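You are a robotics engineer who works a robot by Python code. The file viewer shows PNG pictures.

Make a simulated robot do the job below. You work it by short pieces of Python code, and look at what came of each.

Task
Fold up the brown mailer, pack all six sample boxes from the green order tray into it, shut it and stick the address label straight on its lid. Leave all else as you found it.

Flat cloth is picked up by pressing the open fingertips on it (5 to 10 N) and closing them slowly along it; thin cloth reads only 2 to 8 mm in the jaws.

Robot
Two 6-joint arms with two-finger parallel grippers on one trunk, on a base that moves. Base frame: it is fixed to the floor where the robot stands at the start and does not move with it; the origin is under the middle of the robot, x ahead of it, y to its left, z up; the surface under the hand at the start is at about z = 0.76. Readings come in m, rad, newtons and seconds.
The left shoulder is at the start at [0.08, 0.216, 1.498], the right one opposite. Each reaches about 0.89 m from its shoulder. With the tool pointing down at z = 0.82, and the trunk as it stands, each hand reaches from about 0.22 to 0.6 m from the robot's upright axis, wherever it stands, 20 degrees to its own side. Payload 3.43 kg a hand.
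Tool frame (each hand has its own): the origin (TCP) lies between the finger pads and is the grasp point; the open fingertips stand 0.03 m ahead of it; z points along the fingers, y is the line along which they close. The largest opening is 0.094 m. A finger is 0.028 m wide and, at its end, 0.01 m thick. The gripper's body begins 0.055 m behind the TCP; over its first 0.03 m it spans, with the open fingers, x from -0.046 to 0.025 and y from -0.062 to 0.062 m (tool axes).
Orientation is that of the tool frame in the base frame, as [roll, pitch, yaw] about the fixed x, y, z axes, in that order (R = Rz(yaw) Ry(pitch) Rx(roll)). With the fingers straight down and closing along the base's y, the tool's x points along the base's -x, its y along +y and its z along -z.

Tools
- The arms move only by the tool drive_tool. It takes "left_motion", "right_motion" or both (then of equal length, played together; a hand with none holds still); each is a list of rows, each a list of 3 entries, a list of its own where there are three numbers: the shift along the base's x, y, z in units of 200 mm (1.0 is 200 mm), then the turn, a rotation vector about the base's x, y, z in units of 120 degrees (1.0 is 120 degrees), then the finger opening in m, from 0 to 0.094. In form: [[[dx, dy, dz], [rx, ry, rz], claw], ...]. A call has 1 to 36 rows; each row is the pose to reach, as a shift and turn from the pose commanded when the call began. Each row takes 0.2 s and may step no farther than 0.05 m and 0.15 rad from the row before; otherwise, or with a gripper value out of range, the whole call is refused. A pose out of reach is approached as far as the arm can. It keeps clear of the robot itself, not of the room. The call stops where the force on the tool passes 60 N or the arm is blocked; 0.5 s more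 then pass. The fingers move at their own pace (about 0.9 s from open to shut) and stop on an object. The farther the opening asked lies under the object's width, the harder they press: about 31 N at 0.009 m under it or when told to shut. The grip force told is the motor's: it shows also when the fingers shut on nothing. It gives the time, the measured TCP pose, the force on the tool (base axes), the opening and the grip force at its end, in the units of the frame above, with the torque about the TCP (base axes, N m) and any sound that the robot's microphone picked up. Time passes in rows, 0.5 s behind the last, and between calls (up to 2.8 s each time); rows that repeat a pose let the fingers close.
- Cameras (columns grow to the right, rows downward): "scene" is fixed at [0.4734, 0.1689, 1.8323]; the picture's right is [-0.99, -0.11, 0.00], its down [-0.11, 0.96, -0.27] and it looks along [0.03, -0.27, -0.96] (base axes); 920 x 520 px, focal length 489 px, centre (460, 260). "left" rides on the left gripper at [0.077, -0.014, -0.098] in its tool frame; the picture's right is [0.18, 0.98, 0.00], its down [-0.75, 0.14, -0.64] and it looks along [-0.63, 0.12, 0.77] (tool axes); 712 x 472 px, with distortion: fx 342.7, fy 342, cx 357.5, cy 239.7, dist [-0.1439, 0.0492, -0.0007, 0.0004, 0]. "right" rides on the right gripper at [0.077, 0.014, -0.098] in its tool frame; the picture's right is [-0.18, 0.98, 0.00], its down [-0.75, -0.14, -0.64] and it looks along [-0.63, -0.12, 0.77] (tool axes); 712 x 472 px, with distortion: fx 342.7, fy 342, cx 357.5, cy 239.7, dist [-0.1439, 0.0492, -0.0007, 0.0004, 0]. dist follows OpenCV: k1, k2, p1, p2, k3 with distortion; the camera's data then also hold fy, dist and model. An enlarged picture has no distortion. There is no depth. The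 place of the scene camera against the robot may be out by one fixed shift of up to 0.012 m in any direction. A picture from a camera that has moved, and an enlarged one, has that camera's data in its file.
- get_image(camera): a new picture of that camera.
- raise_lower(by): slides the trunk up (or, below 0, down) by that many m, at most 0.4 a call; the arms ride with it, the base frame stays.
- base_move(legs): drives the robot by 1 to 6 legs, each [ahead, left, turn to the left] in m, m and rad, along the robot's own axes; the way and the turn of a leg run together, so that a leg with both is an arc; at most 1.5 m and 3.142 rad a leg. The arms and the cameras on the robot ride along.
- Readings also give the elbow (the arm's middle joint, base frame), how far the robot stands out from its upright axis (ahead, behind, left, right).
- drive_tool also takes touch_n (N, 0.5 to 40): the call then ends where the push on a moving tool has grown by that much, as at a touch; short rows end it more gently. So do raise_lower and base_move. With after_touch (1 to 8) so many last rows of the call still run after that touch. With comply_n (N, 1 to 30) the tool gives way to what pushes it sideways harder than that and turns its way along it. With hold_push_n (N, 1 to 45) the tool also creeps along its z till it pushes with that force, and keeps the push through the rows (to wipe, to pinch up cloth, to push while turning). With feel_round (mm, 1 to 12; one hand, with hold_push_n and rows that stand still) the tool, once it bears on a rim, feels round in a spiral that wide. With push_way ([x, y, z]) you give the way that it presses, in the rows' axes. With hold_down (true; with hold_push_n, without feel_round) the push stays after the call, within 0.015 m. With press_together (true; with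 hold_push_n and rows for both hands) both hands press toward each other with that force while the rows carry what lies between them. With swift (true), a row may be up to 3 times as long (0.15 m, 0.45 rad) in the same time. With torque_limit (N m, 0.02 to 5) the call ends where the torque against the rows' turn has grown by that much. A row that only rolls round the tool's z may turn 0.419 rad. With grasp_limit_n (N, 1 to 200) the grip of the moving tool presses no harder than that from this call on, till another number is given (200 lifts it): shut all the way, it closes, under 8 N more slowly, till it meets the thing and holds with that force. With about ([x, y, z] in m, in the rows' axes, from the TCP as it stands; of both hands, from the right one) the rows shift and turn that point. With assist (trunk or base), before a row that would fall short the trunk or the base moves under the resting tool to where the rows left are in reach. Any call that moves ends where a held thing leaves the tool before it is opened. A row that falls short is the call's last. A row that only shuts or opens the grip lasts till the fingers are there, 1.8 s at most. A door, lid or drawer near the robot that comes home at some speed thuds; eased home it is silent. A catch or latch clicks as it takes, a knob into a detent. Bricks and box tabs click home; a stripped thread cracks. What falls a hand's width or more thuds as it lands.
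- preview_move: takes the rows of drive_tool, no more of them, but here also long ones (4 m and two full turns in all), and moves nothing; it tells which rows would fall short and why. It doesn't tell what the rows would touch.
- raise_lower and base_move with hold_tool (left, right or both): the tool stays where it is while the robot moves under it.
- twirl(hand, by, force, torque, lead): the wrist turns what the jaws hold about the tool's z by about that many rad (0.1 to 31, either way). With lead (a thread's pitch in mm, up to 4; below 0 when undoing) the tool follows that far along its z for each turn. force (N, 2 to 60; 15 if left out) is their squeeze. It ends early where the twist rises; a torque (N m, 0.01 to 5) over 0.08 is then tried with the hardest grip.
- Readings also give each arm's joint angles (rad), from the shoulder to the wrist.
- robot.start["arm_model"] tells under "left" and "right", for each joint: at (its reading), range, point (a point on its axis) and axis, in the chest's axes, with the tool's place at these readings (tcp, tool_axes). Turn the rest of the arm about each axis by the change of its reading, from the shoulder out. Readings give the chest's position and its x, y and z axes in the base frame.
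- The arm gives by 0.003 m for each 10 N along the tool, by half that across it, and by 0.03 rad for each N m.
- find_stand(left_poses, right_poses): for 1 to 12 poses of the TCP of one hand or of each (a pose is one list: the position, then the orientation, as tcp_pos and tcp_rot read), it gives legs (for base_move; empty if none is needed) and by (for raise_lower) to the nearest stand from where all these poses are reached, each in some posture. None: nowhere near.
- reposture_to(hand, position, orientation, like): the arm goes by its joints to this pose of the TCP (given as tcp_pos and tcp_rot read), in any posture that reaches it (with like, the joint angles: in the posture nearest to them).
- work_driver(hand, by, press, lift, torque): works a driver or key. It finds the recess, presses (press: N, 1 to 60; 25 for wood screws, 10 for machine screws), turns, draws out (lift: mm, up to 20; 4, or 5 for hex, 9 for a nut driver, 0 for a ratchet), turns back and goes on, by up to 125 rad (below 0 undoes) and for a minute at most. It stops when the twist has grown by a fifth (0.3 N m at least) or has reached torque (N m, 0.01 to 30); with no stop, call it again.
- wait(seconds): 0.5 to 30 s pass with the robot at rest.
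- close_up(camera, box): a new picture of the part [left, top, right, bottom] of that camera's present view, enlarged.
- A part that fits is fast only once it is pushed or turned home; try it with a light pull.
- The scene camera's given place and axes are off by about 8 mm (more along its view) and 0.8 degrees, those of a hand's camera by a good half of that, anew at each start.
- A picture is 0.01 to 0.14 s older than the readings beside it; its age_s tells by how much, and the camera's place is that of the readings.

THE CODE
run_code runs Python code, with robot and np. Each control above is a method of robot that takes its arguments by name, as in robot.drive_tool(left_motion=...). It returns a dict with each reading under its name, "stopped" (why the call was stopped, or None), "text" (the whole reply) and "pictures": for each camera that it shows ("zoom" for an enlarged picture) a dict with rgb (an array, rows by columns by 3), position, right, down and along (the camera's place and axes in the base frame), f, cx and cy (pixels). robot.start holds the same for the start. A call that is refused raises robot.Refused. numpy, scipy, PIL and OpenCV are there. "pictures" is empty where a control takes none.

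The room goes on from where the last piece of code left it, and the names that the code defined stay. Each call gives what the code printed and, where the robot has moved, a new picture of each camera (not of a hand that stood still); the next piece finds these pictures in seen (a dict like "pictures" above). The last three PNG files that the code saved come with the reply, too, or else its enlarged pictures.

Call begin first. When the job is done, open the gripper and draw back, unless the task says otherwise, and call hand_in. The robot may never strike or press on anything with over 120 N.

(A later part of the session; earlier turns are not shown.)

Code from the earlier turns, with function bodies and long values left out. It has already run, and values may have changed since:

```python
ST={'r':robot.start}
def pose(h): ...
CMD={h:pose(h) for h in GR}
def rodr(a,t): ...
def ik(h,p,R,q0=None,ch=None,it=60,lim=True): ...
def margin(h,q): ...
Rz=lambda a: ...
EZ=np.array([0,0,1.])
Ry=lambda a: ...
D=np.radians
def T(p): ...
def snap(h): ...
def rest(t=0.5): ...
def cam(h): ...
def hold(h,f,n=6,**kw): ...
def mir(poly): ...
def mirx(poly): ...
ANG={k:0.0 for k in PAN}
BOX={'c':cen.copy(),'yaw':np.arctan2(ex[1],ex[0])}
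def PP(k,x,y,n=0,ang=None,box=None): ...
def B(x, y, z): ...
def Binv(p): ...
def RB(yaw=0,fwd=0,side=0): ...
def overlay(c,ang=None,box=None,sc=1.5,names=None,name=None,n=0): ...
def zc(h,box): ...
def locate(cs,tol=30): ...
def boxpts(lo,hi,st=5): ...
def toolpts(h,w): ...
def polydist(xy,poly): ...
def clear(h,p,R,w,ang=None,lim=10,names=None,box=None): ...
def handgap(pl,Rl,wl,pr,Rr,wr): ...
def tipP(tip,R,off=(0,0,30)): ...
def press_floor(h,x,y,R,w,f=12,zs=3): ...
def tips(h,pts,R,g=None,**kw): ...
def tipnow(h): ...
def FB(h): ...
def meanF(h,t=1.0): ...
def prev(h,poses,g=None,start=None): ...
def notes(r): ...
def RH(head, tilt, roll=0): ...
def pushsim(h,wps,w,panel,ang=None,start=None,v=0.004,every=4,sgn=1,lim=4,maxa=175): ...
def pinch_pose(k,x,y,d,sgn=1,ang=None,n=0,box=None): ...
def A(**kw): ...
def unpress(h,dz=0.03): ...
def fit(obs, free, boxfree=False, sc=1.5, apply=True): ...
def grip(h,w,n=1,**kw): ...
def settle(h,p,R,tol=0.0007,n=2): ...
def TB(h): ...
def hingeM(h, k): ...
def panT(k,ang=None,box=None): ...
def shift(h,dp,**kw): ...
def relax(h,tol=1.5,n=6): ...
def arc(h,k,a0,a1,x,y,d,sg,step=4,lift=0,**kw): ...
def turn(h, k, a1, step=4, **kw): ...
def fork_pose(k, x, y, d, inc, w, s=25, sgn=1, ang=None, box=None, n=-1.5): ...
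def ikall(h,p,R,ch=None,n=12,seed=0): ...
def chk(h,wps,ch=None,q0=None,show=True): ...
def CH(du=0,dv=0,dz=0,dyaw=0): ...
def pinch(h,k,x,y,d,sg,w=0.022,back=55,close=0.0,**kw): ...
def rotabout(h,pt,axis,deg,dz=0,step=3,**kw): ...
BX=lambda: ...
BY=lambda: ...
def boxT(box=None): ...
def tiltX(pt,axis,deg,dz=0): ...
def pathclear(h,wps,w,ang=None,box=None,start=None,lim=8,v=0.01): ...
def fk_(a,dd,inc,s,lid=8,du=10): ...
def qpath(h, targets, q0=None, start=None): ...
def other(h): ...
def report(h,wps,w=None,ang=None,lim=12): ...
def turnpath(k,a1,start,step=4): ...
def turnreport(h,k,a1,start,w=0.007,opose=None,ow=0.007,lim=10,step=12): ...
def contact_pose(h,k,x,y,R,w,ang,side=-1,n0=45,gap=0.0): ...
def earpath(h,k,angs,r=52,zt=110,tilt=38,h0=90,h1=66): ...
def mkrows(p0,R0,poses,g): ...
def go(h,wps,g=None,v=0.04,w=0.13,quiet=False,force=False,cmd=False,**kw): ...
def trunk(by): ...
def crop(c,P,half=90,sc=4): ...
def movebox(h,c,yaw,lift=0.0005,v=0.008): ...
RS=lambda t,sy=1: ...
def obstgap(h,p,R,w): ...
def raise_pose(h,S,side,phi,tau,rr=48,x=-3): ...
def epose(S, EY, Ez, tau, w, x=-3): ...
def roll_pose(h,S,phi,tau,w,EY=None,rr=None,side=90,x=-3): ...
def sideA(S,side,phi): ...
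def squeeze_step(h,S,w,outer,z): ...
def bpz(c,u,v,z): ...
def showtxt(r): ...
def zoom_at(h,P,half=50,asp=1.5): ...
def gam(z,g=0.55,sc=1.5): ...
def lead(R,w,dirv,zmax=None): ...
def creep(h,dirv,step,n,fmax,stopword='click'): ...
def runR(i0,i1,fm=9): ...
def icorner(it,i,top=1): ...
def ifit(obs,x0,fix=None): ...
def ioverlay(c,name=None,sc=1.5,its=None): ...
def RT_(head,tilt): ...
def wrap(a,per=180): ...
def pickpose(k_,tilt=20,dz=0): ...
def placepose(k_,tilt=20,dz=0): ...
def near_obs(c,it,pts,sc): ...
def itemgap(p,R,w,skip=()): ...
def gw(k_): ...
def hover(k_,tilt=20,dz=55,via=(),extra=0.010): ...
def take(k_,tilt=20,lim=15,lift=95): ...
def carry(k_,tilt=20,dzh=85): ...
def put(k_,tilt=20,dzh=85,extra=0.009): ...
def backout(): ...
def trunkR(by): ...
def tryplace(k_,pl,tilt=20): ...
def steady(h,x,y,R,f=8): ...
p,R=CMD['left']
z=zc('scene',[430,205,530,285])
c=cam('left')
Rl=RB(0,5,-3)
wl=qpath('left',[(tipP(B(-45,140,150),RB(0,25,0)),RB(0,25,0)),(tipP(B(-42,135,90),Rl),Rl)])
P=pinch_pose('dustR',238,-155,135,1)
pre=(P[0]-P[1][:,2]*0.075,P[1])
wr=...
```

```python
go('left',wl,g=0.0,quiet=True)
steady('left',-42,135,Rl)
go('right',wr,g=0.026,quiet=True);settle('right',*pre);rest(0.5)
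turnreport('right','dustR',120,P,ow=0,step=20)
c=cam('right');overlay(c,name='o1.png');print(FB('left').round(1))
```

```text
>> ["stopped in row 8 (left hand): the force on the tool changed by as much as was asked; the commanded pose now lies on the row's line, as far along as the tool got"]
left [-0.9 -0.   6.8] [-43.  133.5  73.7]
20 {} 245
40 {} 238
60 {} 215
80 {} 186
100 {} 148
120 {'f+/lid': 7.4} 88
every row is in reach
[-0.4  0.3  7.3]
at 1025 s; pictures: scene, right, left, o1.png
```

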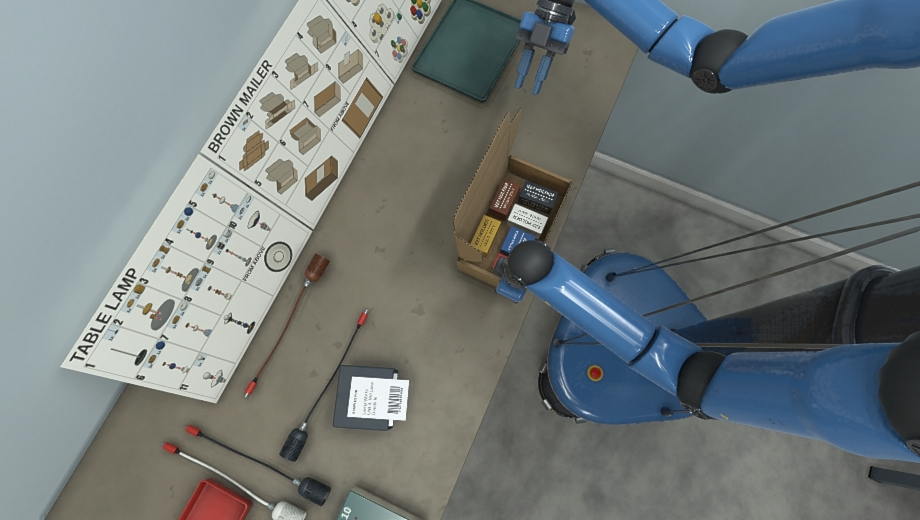

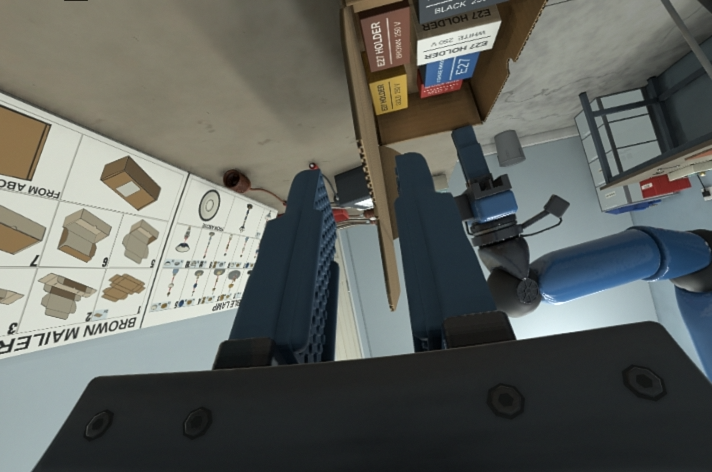

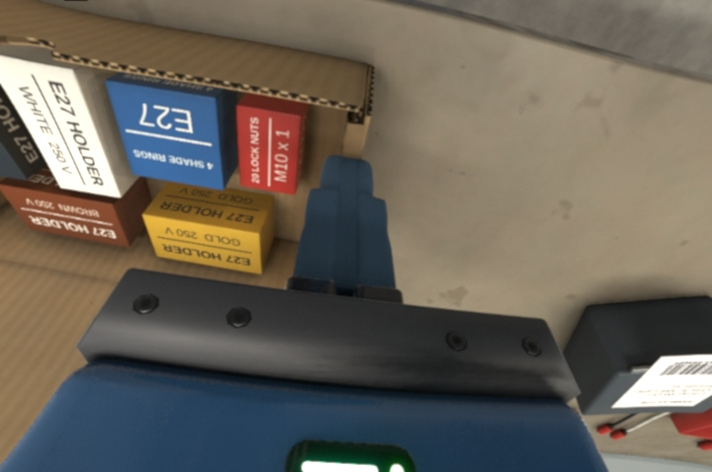

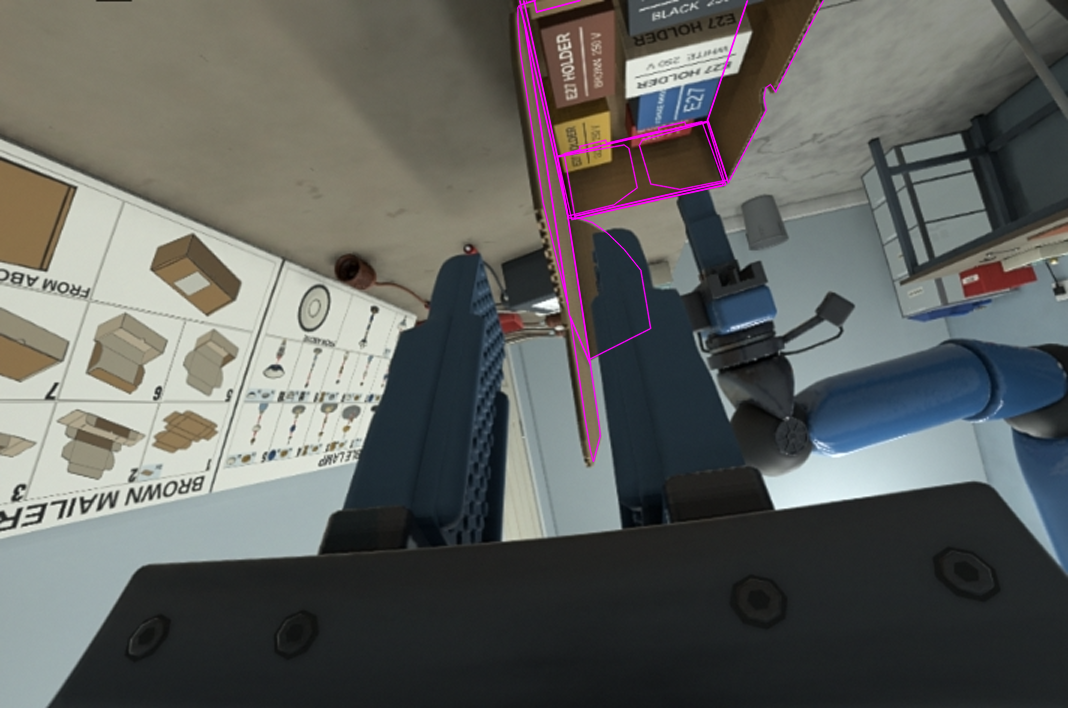

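```python
ANG['lid']=-1.5
pinch('right','dustR',238,-155,135,1,w=0.026,back=50)
for a in (15,40,70,95,110,119):
    turn('right','dustR',a,v=0.012,w=0.07)
    if np.linalg.norm(FB('right'))>8: raise RuntimeError('force')
rest(0.5)
for a in (100,85): turn('right','dustR',a,v=0.012,w=0.07)
grip('right',0.026);rest(0.8)
p,R=CMD['right'];go('right',[(p-R[:,2]*0.07,R)],v=0.02,quiet=True,cmd=True);rest(0.5)
ANG['dustR']=84
z=zc('scene',[470,95,570,175]);overlay(z,name='o2.png');c=cam('right');overlay(c,name='o1.png');
```

```text
pinched w 0.0066 F [-0.3 -0.4  0.2] [  85.5 -176.3  185. ] [  86.1 -176.2  185.4]
dustR 15 F [ 0.5 -0.1 -0.6] T [-0.02 -0.02  0.09] M -0.11 w 0.0066
dustR 40 F [ 0.2 -1.3 -0.4] T [-0.03 -0.05  0.06] M -0.11 w 0.0066
dustR 70 F [ 1.  -2.2  0.2] T [ 0.05 -0.06  0.  ] M -0.12 w 0.0066
dustR 95 F [-0.2 -0.8  0.1] T [-0.09  0.    0.07] M -0.1 w 0.0066
dustR 110 F [-0.6 -0.8  2. ] T [-0.03  0.01  0.04] M -0.09 w 0.0066
dustR 119 F [-1.1  1.6  2.1] T [-0.07  0.05  0.16] M -0.11 w 0.0066
dustR 100 F [-1.8  0.2  2.8] T [-0.03  0.11  0.05] M -0.06 w 0.0066
dustR 85 F [-1.2  0.4  2.6] T [-0.04  0.07  0.03] M -0.0 w 0.0066
at 1050 s; pictures: scene, right, o2.png, o1.png
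```

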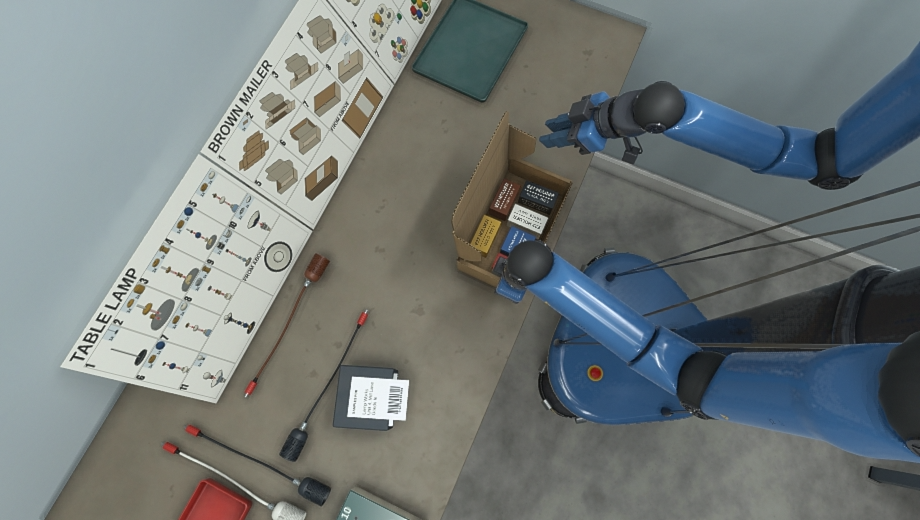

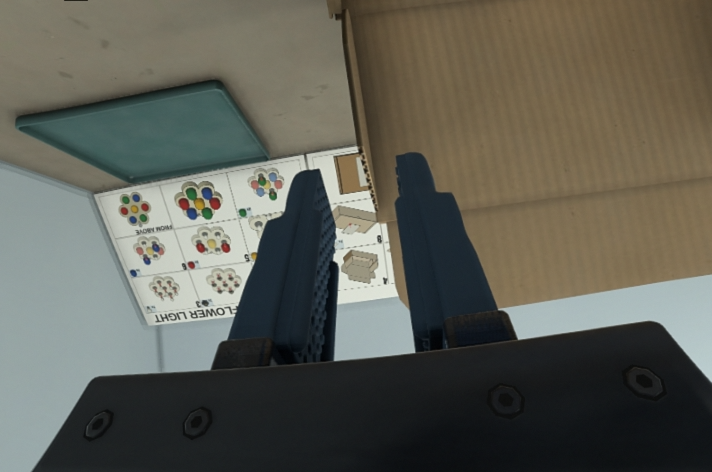

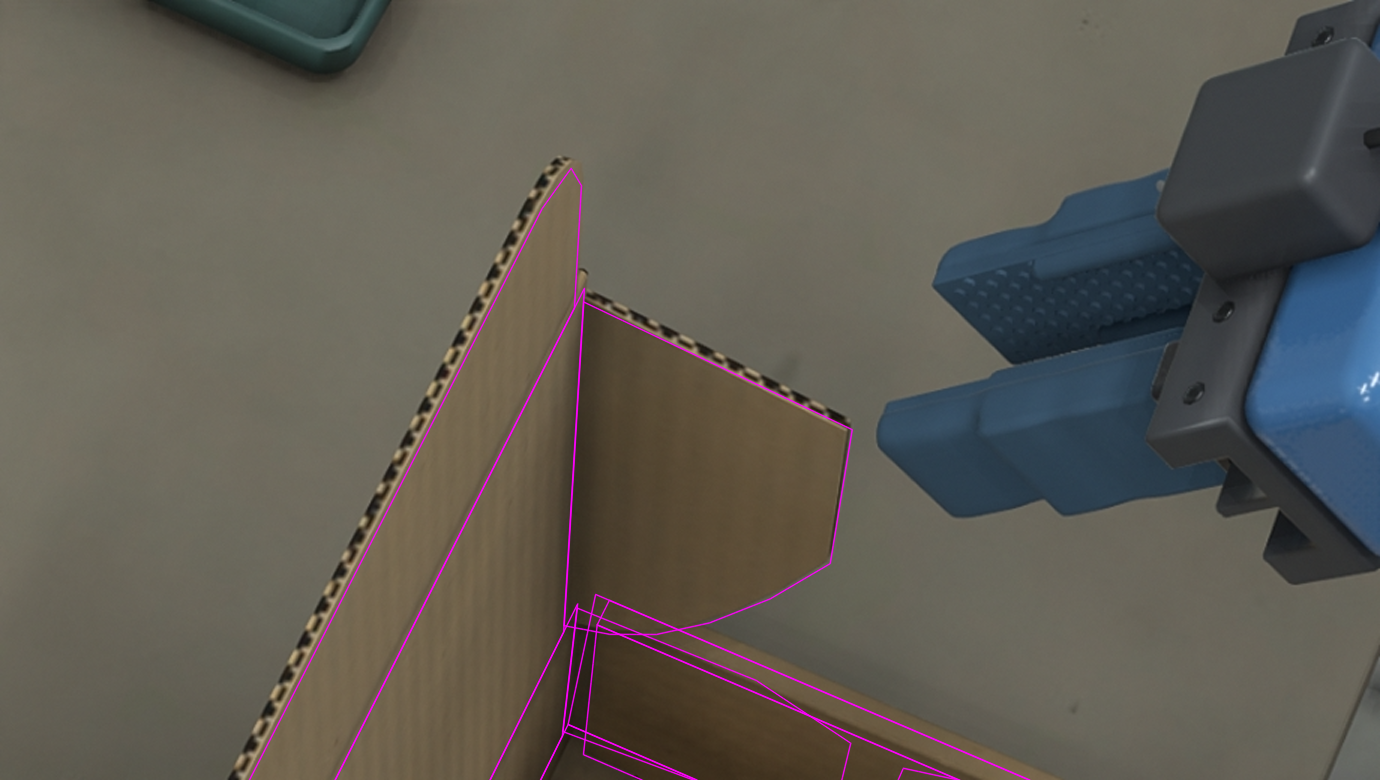

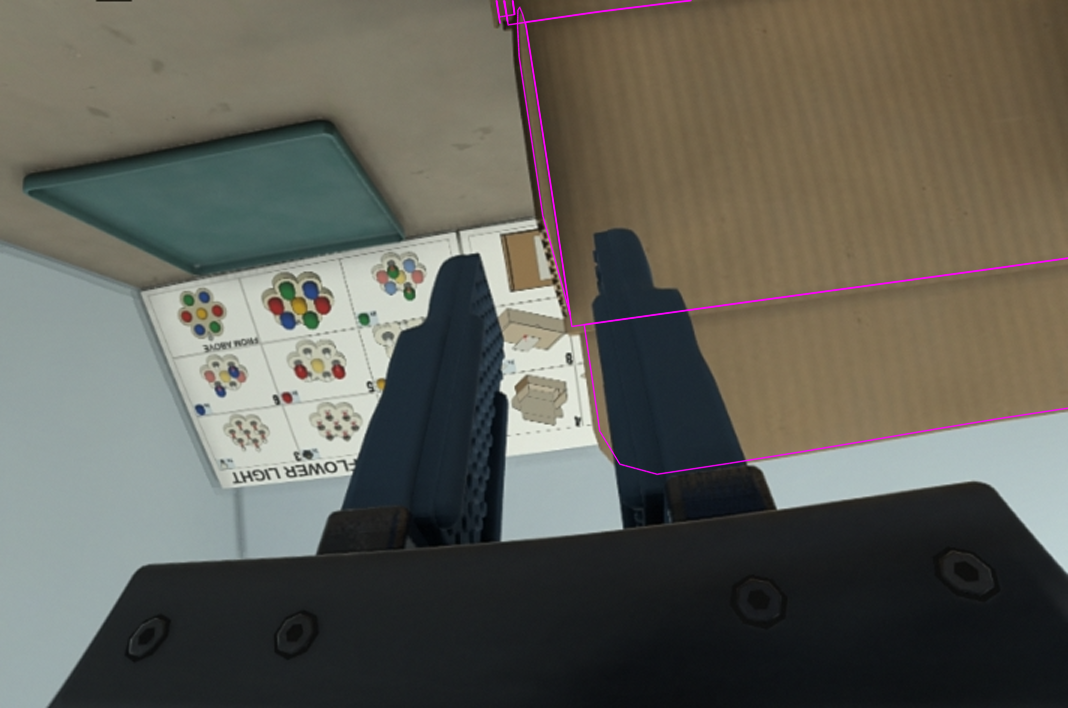

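```python
ANG['dustR']=84.5
for dl in (0,30,45,60):
  for sg in (1,-1):
    P=pinch_pose('tuck',320,-10,180-dl,sg);print(dl,sg,Binv(P[0]).round(0),'cam dir',(P[1][:,0]@Rz(BOX['yaw'])).round(2))
    pre=(P[0]-P[1][:,2]*0.07,P[1])
    for q in ikall('right',*pre):
        qq=q;mm=[margin('right',q)]
        for a,(p,R) in [(0,P)]+turnpath('tuck',100,P,8):
            qq,e=ik('right',p,R,qq);mm.append(margin('right',qq) if e<5e-4 else -1)
        print('   ',q.round(2),qq.round(2),round(min(mm),2),'wrist',T(p-R[:,2]*0.205).round(2))
print(np.round(ST['r']['right_joint angles'],2))
```

```text
0 1 [ 92. -10. 276.] cam dir [ 0. -1. -0.]
0 -1 [ 92. -10. 276.] cam dir [-0.  1.  0.]
30 1 [ 92. -25. 272.] cam dir [-0.03 -0.87 -0.5 ]
    [-0.1   0.51  0.    1.53  0.58 -1.99 -1.19] [-0.33 -0.16  0.    1.38  2.73 -0.47 -3.  ] -1 wrist [ 0.29 -0.2   0.95]
    [-0.1   0.51  0.    1.53 -2.56  1.99  1.95] [-0.33 -0.16  0.    1.38 -0.4   0.47 -1.24] 0.02 wrist [ 0.29 -0.2   0.95]
30 -1 [ 92. -25. 272.] cam dir [0.03 0.87 0.5 ]
    [-0.1   0.51  0.    1.53  0.58 -1.99  1.95] [-0.33 -0.16  0.    1.38  2.74 -0.48 -1.24] 0.02 wrist [ 0.29 -0.2   0.95]
    [-0.1   0.51  0.    1.53 -2.56  1.99 -1.19] [-0.33 -0.16  0.    1.38 -0.41  0.47 -3.  ] -1 wrist [ 0.29 -0.2   0.95]
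45 1 [ 92. -31. 267.] cam dir [-0.05 -0.71 -0.71]
    [ 0.03  0.46  0.    1.47  0.84 -1.88 -1.27] [-0.13 -0.1   0.    1.34  2.07 -0.76 -3.  ] -1 wrist [ 0.33 -0.25  0.95]
    [ 0.03  0.46  0.    1.47 -2.31  1.88  1.87] [-0.13 -0.1   0.    1.34 -1.07  0.76 -0.66] 0.13 wrist [ 0.33 -0.25  0.95]
45 -1 [ 92. -31. 267.] cam dir [0.05 0.71 0.71]
    [ 0.03  0.46  0.    1.47  0.84 -1.88  1.87] [-0.13 -0.1   0.    1.34  2.07 -0.76 -0.66] 0.13 wrist [ 0.33 -0.25  0.95]
    [ 0.03  0.46  0.    1.47 -2.31  1.88 -1.27] [-0.13 -0.1   0.    1.34 -1.07  0.76 -3.  ] -1 wrist [ 0.33 -0.25  0.95]
60 1 [ 91. -36. 261.] cam dir [-0.06 -0.5  -0.86]
    [ 0.13  0.42  0.    1.32  1.07 -1.79 -1.41] [ 0.    0.02  0.    1.22  1.81 -1.09 -3.  ] -1 wrist [ 0.38 -0.28  0.96]
    [ 0.13  0.42  0.    1.32 -2.07  1.79  1.73] [ 0.    0.02  0.    1.22 -1.33  1.09 -0.49] 0.21 wrist [ 0.38 -0.28  0.96]
60 -1 [ 91. -36. 261.] cam dir [0.06 0.5  0.86]
    [ 0.13  0.42  0.    1.32  1.07 -1.79  1.73] [ 0.    0.02  0.    1.22  1.81 -1.09 -0.49] 0.21 wrist [ 0.38 -0.28  0.96]
    [ 0.13  0.42  0.    1.32 -2.07  1.79 -1.41] [ 0.    0.02  0.    1.22 -1.33  1.09 -3.  ] -1 wrist [ 0.38 -0.28  0.96]
[-0.25 -0.24  0.    2.12 -0.12 -1.17  0.19]
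at 1050 s; pictures: none, as the robot has not moved
```

```python
P=pinch_pose('tuck',318,-5,130,-1);pre=(P[0]-P[1][:,2]*0.085,P[1])
qref=np.array([0.1,0.45,0,1.42,0.9,-1.85,1.8])
p,R=pose('right')
mid=(pre[0]-BX()*0.08-BY()*0.05,P[1],qref)
wr=qpath('right',[(p-BY()*0.05+EZ*0.03,R),mid,(pre[0],pre[1],qref)]);report('right',wr,0.026)
print(min(T(p-R[:,2]*0.205)[1] for p,R in wr))
for a,(p,R) in turnpath('tuck',104,P,13):
    print(round(a),{kk:v for kk,v in clear('right',p,R,0.007,A(tuck=a),lim=12).items() if not (kk[0]=='f' and kk.endswith('/tuck'))},round(handgap(*pose('left'),0,p,R,0.007)))
```

```text
Traceback (most recent call last):
  File "code153", line 5, in <module>
    wr=qpath('right',[(p-BY()*0.05+EZ*0.03,R),mid,(pre[0],pre[1],qref)]);report('right',wr,0.026)
  File "code47", line 10, in qpath
    if not sols: raise RuntimeError('no IK for %s'%Binv(p))
                 ^^^^^^^^^^^^^^^^^^^^^^^^^^^^^^^^^^^^^^^^^^
RuntimeError: no IK for [  15.3561 -143.0951  317.748 ]
at 1050 s; pictures: none, as the robot has not moved
```

```python
P=pinch_pose('tuck',318,-5,124,-1);pre=(P[0]-P[1][:,2]*0.095,P[1])
print([q.round(2) for q in ikall('right',*pre)],Binv(pre[0]+pre[1][:,2]*0.03))
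p,R=pose('right')
Rm=Ry(0)@rodr(BY(),D(-30))@P[1]
mid=(tipP(B(20,-150,280),Rm),Rm,qref)
print([q.round(2) for q in ikall('right',*mid[:2])])
wr=qpath('right',[(p-BY()*0.05+EZ*0.03,R),mid,(pre[0],pre[1],qref)]);report('right',wr,0.026)
print(min(T(p-R[:,2]*0.205)[1] for p,R in wr))
for a,(p,R) in turnpath('tuck',104,P,13):
    print(round(a),{kk:v for kk,v in clear('right',p,R,0.007,A(tuck=a),lim=12).items() if not (kk[0]=='f' and kk.endswith('/tuck'))},round(handgap(*pose('left'),0,p,R,0.007)))
```

```text
[array([ 0.13,  0.44,  0.  ,  1.39,  1.02, -1.86,  1.78]), array([ 0.13,  0.44,  0.  ,  1.39, -2.12,  1.85, -1.36])] [ 93.9053 -83.7586 297.0014]
[array([ 0.35,  0.09,  0.  ,  1.8 ,  1.08, -1.77,  1.29]), array([ 0.35,  0.09,  0.  ,  1.8 , -2.06,  1.77, -1.86])]
right clear {'f+/tuck': 6.9} handgap 201 zmin 205 every row is in reach
-0.41572648730117845
13 {'body/tuck': -13.2} 137
26 {'body/tuck': -13.2} 129
39 {'body/tuck': -13.2} 122
52 {'body/tuck': -13.2} 117
65 {'body/tuck': -13.2} 114
78 {'body/tuck': -13.2, 'body/dustR': 8.7} 113
91 {'body/tuck': -13.2, 'body/dustR': 2.6} 112
104 {'body/tuck': -13.2, 'body/dustR': -3.6} 113
at 1050 s; pictures: scene
```

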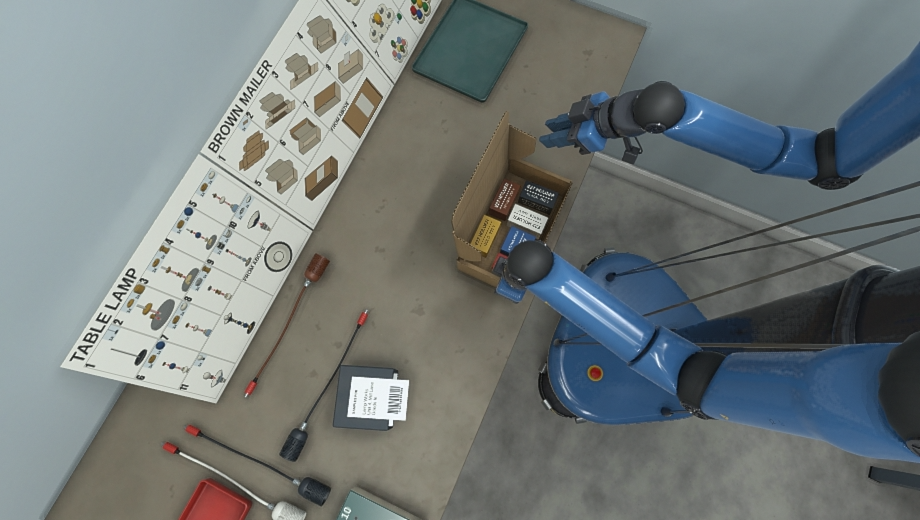

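```python
P=pinch_pose('tuck',322,10,139,-1);pre=(P[0]-P[1][:,2]*0.065,P[1])
print([q.round(2) for q in ikall('right',*pre)],Binv(pre[0]+pre[1][:,2]*0.03))
p,R=pose('right')
Rm=rodr(BY(),D(-25))@P[1]
mid=(tipP(B(25,-110,295),Rm),Rm,qref)
print([q.round(2) for q in ikall('right',*mid[:2])])
wr=qpath('right',[(p-BY()*0.05+EZ*0.03,R),mid,(pre[0],pre[1],qref)]);report('right',wr,0.026)
for a,(p,R) in turnpath('tuck',104,P,13):
    print(round(a),{kk:v for kk,v in clear('right',p,R,0.007,A(tuck=a),lim=12).items() if not (kk[0]=='f' and kk.endswith('/tuck'))},round(handgap(*pose('left'),0,p,R,0.007)))
print(prev('right',wr[::3]+[pre,P]+[x[1] for x in turnpath('tuck',104,P,9)]))
```

```text
[array([-0.05,  0.47,  0.  ,  1.49,  0.76, -1.88,  1.93]), array([-0.05,  0.47,  0.  ,  1.49, -2.38,  1.88, -1.21])] [ 93.9006 -32.6438 296.9344]
[array([ 0.14,  0.09,  0.  ,  2.  ,  0.77, -1.76,  1.59]), array([ 0.14,  0.09,  0.  ,  2.  , -2.37,  1.76, -1.56])]
right clear {'f+/tuck': 7.6} handgap 170 zmin 215 every row is in reach
13 {'body/tuck': 9.5} 124
26 {'body/tuck': 9.5} 117
39 {'body/tuck': 9.5} 110
52 {'body/tuck': 9.5} 102
65 {'body/tuck': 9.5} 99
78 {'body/tuck': 9.5} 98
91 {'body/tuck': 9.5} 93
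104 {'body/tuck': 9.5} 91
every row is in reach
at 1050 s; pictures: scene
```

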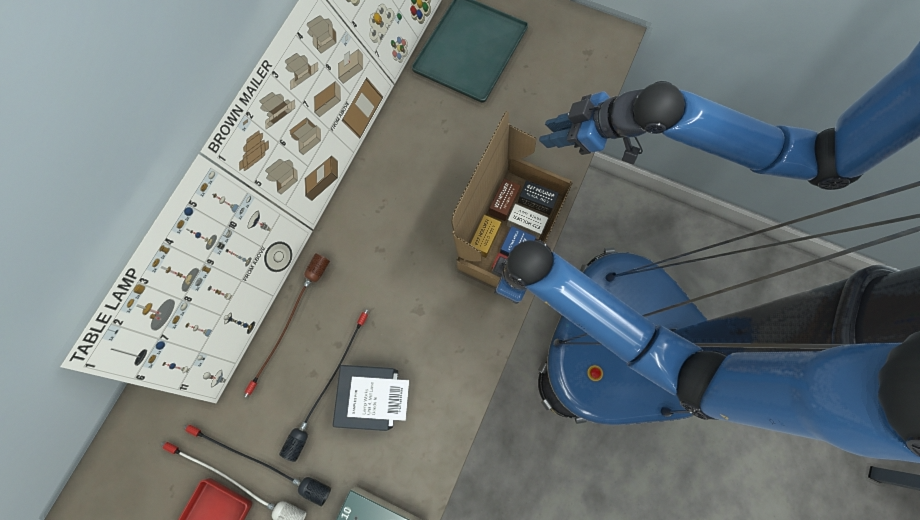

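```python
p,R=pose('right')
mid=(tipP(B(30,-110,304),Rm),Rm,qref)
wr=qpath('right',[(p-BY()*0.05+EZ*0.03,R),mid,(pre[0],pre[1],qref)]);report('right',wr,0.026)
go('right',wr,g=0.026,quiet=True);settle('right',*pre);rest(0.5)
c=cam('right');overlay(c,name='o1.png');print(np.round(ST['r']['right_joint angles'],2),FB('left').round(1))
```

```text
right clear {'f+/tuck': 11.1} handgap 170 zmin 215 every row is in reach
[-0.05  0.47  0.    1.5   0.76 -1.88  1.93] [-1.3  0.3  7.7]
at 1059 s; pictures: scene, right, o1.png
```

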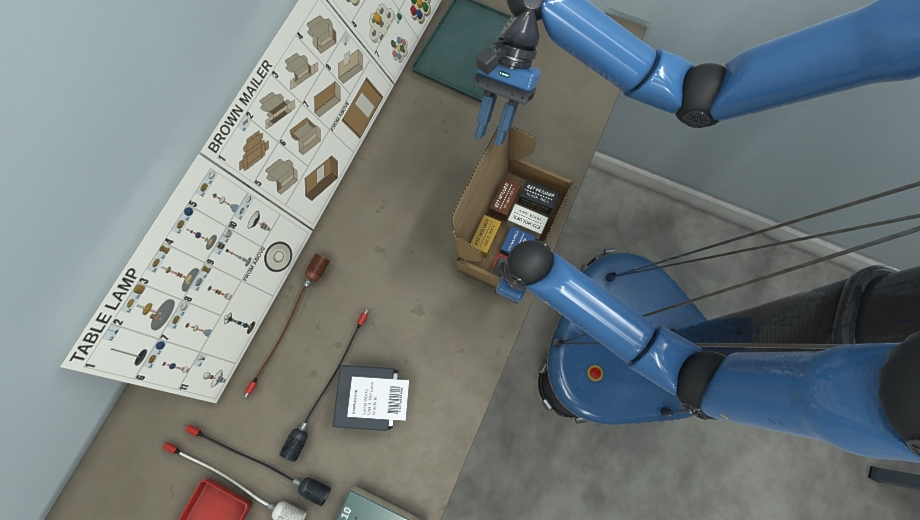

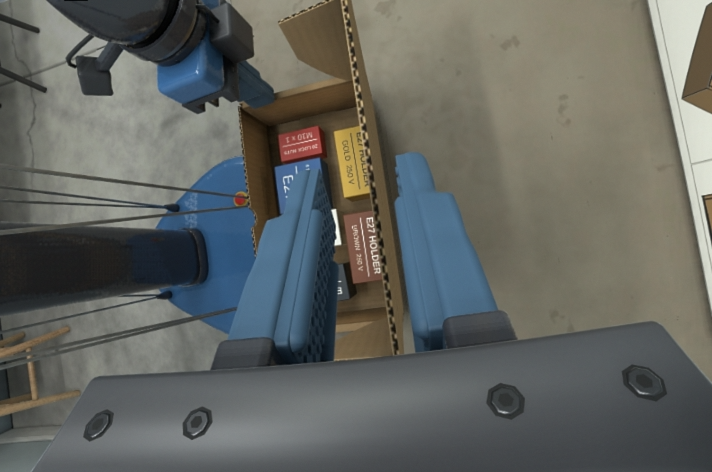

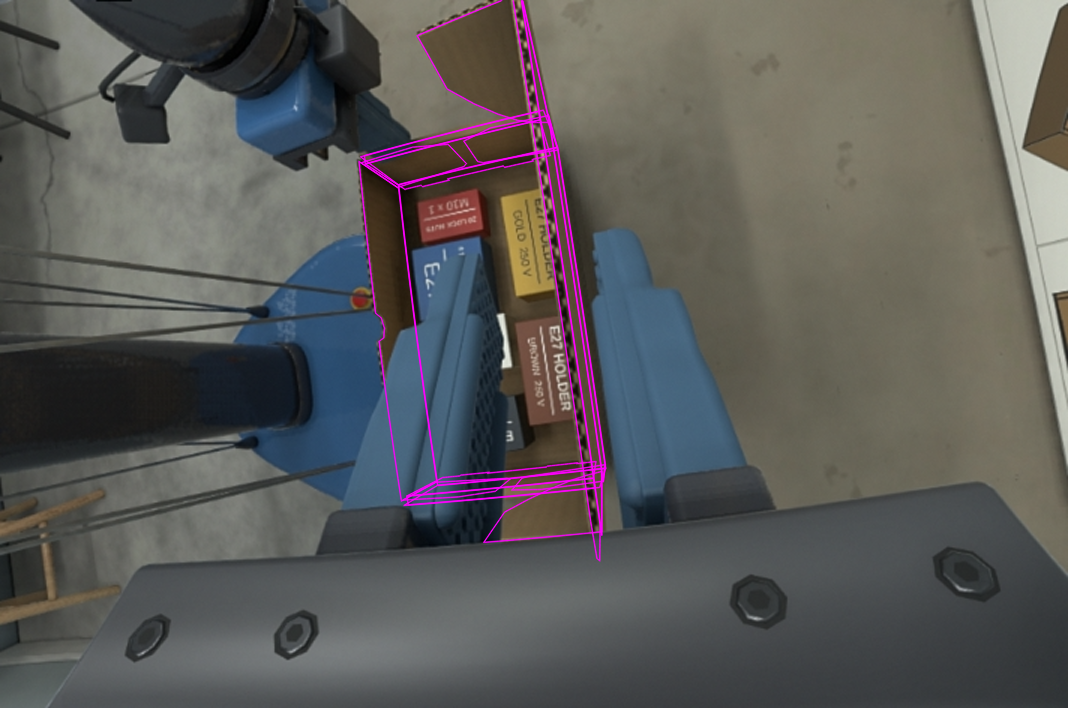

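```python
pinch('right','tuck',322,10,139,-1,w=0.026,back=45)
for a in (15,35,55,75,90,100):
    turn('right','tuck',a,v=0.012,w=0.07)
    if np.linalg.norm(FB('right'))>9: raise RuntimeError('force')
print(FB('left').round(1))
z=zc('scene',[420,100,620,310]);overlay(z,name='o2.png');c=cam('right');overlay(c,name='o1.png');
```

```text
pinched w 0.0062 F [ 0.3 -0.1  0.5] [ 91.1 -10.8 269.7] [ 92.1  -9.7 270.6]
tuck 15 F [-0.8 -0.1  4.5] T [-0.04  0.23 -0.01] M -0.24 w 0.0062
tuck 35 F [-2.2 -0.   4.3] T [0.06 0.3  0.04] M -0.32 w 0.0064
tuck 55 F [-1.9  1.1  6.4] T [0.01 0.08 0.16] M -0.3 w 0.0065
tuck 75 F [-1.5 -1.6  6.1] T [ 0.03 -0.01  0.26] M -0.3 w 0.0064
tuck 90 F [-1.5 -2.4  5.9] T [ 0.  -0.1  0.3] M -0.24 w 0.0065
tuck 100 F [-0.8 -0.9  6.2] T [-0.02 -0.21 -0.02] M -0.16 w 0.0065
[0.1 0.  8.7]
at 1075 s; pictures: scene, right, o2.png, o1.png
```

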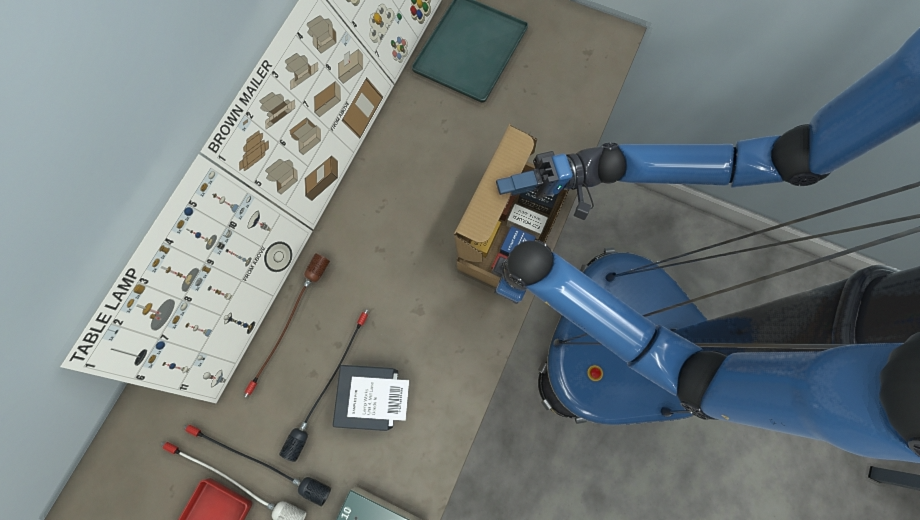

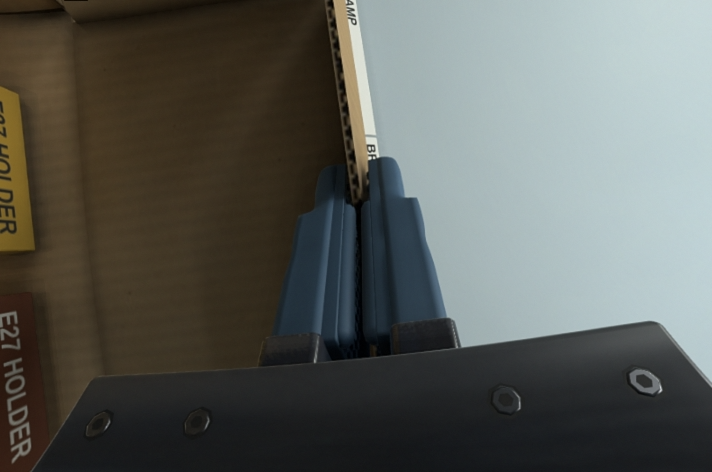

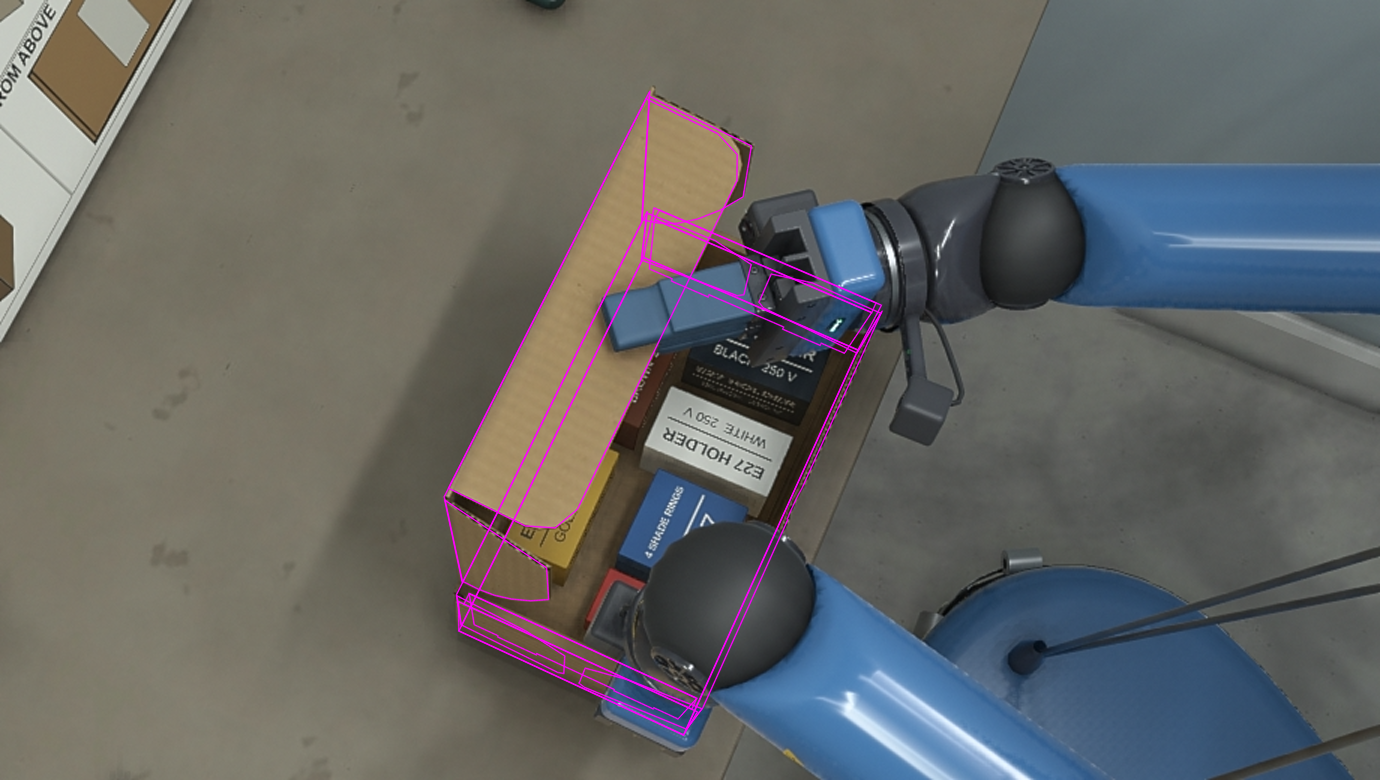

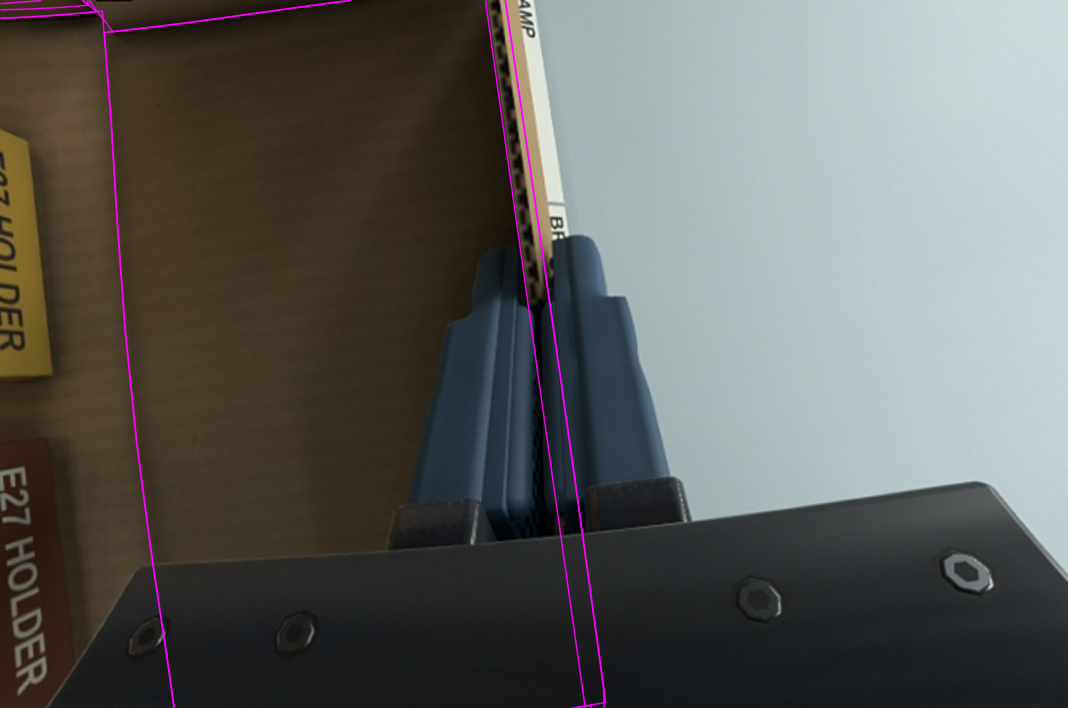

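```python
for a in (82,66): turn('right','tuck',a,v=0.012,w=0.07)
grip('right',0.026);rest(0.8)
p,R=CMD['right'];go('right',[(p-R[:,2]*0.075,R)],v=0.02,quiet=True,cmd=True);rest(0.5)
ANG['tuck']=64
c=cam('right');overlay(c,name='o1.png');z=zc('scene',[420,100,620,310]);overlay(z,name='o2.png');print(np.round(ST['r']['right_joint angles'],2))
```

```text
tuck 82 F [-0.2 -3.1  3.9] T [-0.04 -0.16  0.3 ] M -0.06 w 0.0065
tuck 66 F [ 0.2 -2.5  3.1] T [-0.08 -0.16 -0.13] M -0.01 w 0.0065
[-0.08 -0.29  0.    1.99  0.93 -0.84  0.89]
at 1082 s; pictures: scene, right, o1.png, o2.png
```

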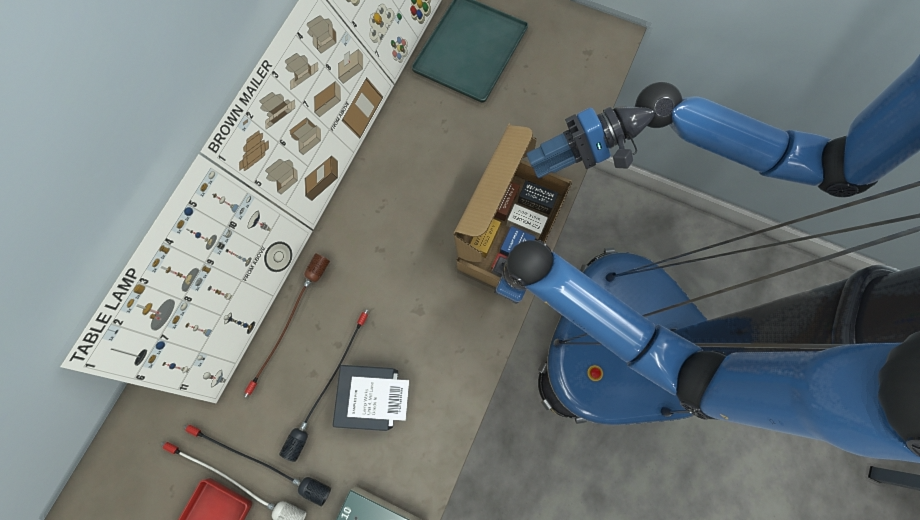

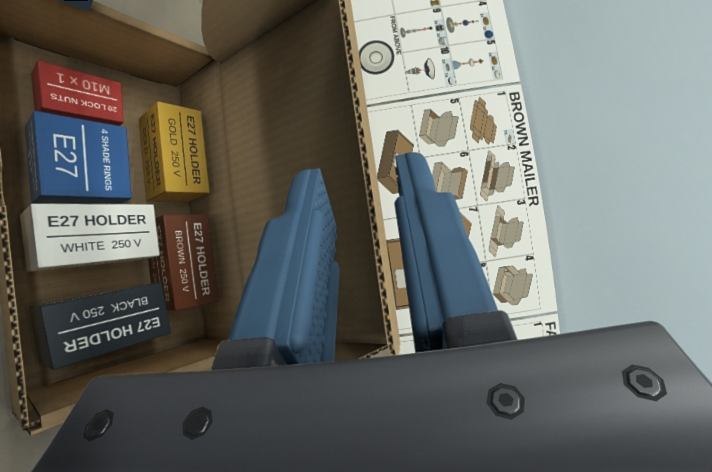

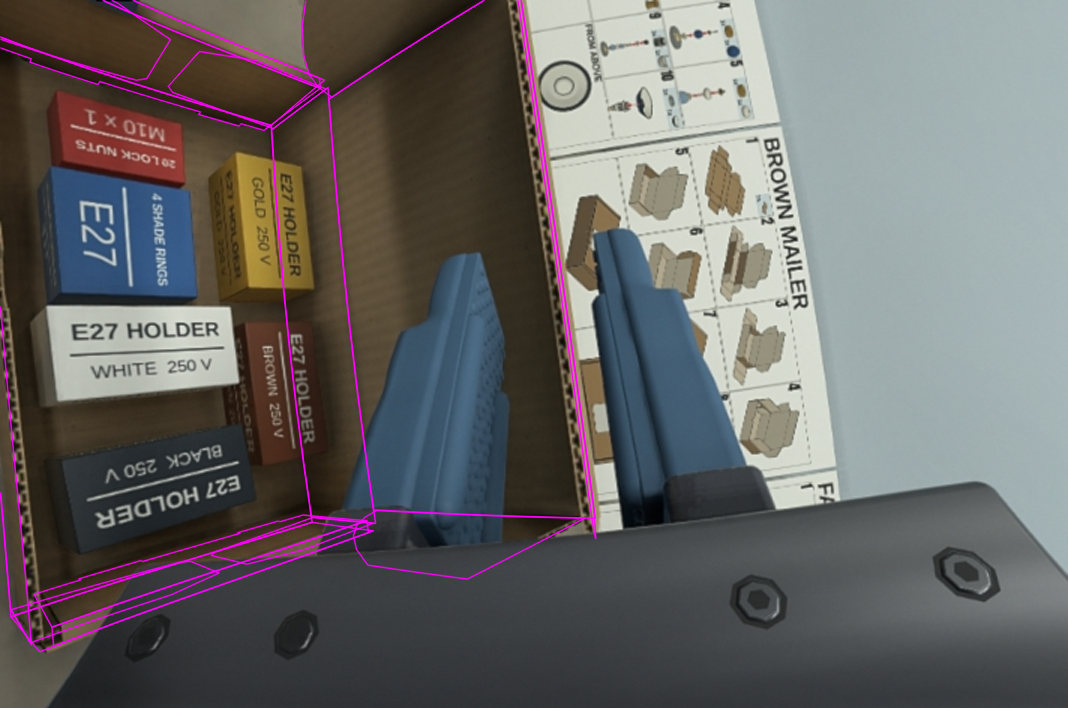

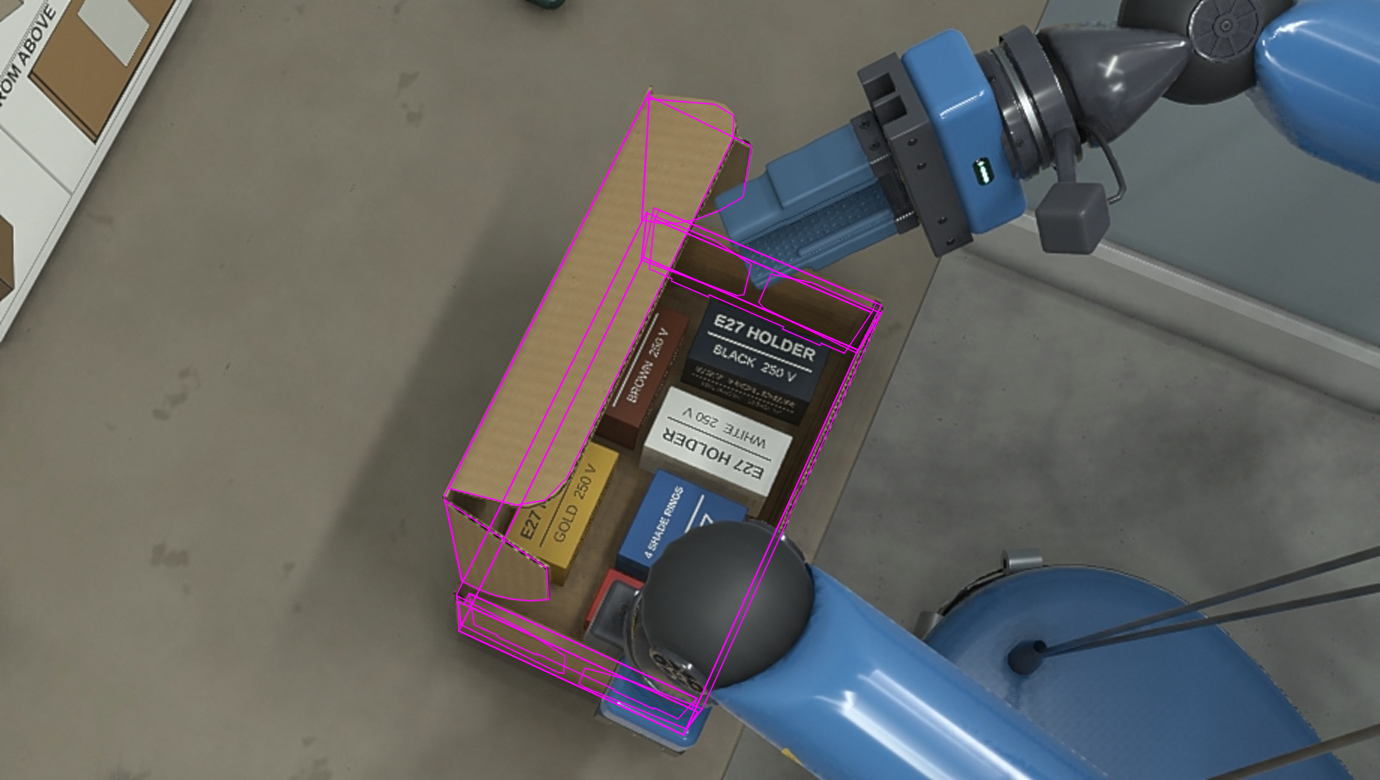

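```python
ANG['tuck']=65
Rf=RH(55,50)
Pf=contact_pose('right','front',-107,20,Rf,0.0,A(),gap=0.7)
print(Binv(Pf[0]+Rf[:,2]*0.03).round(1),[q.round(2) for q in ikall('right',*Pf)])
for ph in (30,52,60): print(ph,clear('right',*Pf,0.0,A(lid=ph,back=89.5),lim=25))
def lidpush(ph,s=120,y=85,back=89.5,gap=0):
    R=rodr(BY(),-D(ph*0.25))@RH(-90,45)
    return contact_pose('left','lid',142+s,y,R,0.0,A(lid=ph,back=back),gap=gap)
for ph in (-8,0,10,20,30,40,52):
    p,R=lidpush(ph);q=ikall('left',p,R)
    print(ph,Binv(p+R[:,2]*0.03).round(0),clear('left',p,R,0.0,A(lid=ph,back=89.5),lim=15),[x.round(2) for x in q if x[5]<0],round(handgap(p,R,0,*Pf,0)))
```

```text
[-91.7  20.   33.1] [array([-0.41, -0.27,  0.  ,  1.47,  0.83, -0.56, -1.11]), array([-0.41, -0.27,  0.  ,  1.46, -2.31,  0.56,  2.03])]
30 {'f+/table': 22.4, 'f+/front': 8.9, 'f-/table': 22.4, 'f-/floor': 23.7, 'f-/front': 0.7, 'body/front': 16.7}
52 {'f+/table': 22.4, 'f+/front': 8.9, 'f-/table': 22.4, 'f-/floor': 23.7, 'f-/front': 0.7, 'body/front': 16.7, 'body/tuck': -22.4, 'wrist/tuck': 22.5}
60 {'f+/table': 22.4, 'f+/front': 8.9, 'f+/tuck': 23.6, 'f-/table': 22.4, 'f-/floor': 23.7, 'f-/front': 0.7, 'f-/tuck': 13.5, 'body/front': 16.7, 'body/tuck': -21.4}
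-8 [112.  85. 184.] {'f+/lid': 15.0, 'f-/lid': -0.0, 'f-/tuck': 0.7, 'f-/dustL': 2.4} [array([ 0.06,  0.49,  0.  ,  1.06,  0.78, -1.64, -1.61])] 226
0 [ 93.  85. 188.] {'f+/lid': 15.0, 'f-/lid': 0.0, 'f-/tuck': 0.8, 'f-/dustL': 2.2} [array([ 0.07,  0.41,  0.  ,  1.21,  0.79, -1.66, -1.59])] 211
10 [ 71.  85. 189.] {'f+/lid': 12.3, 'f-/lid': 0.0, 'f-/tuck': 2.4, 'f-/dustL': 4.1} [array([ 0.07,  0.31,  0.  ,  1.36,  0.79, -1.67, -1.59])] 194
20 [ 48.  85. 186.] {'f+/lid': 9.7, 'f-/lid': 0.0, 'f-/tuck': 3.8, 'f-/dustL': 5.2} [array([ 0.08,  0.23,  0.  ,  1.47,  0.79, -1.66, -1.61])] 176
30 [ 29.  85. 180.] {'f+/lid': 9.3, 'f-/lid': 0.0, 'f-/tuck': 7.0, 'f-/dustL': 8.3} [array([ 0.08,  0.15,  0.  ,  1.55,  0.8 , -1.63, -1.64])] 160
40 [ 11.  85. 171.] {'f+/lid': 8.7, 'f-/lid': -0.0, 'f-/tuck': 9.3, 'f-/dustL': 11.0} [array([ 0.09,  0.08,  0.  ,  1.6 ,  0.8 , -1.6 , -1.68])] 145
52 [ -9.  85. 155.] {'f+/lid': 7.8, 'f-/lid': -0.0, 'f-/tuck': 11.7, 'f-/dustL': 14.0} [array([ 0.1 ,  0.  ,  0.  ,  1.64,  0.8 , -1.54, -1.76])] 129
at 1082 s; pictures: none, as the robot has not moved
```

```python
Rw=RH(90,25)
p,R=pose('right')
wr=qpath('right',[(p-BY()*0.13,R),(tipP(B(-25,-245,170),Rw),Rw,np.array([0.3,0.1,0,1.6,0.5,-1.8,-1.8]))]);report('right',wr,0.026)
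go('right',wr,g=0.07,quiet=True)
unpress('left',0.03)
st=lidpush(-9,y=80)
st2=(st[0]+BY()*0.11+EZ*0.02,st[1])
wl=qpath('left',[(tipP(B(-42,220,150),RS(15)),RS(15)),(st2[0],st2[1],np.array([0.2,0.5,0,1.1,0.8,-1.7,-1.7]))])+[st];report('left',wl,0.0);print(min(obstgap('left',p,R,0.0) for p,R in wl))
```

```text
right clear {} handgap 143 zmin 162 every row is in reach
left clear {'f-/lid': 11.2} handgap 314 zmin 104 every row is in reach
149.33691192127765
at 1091 s; pictures: scene, right, left
```

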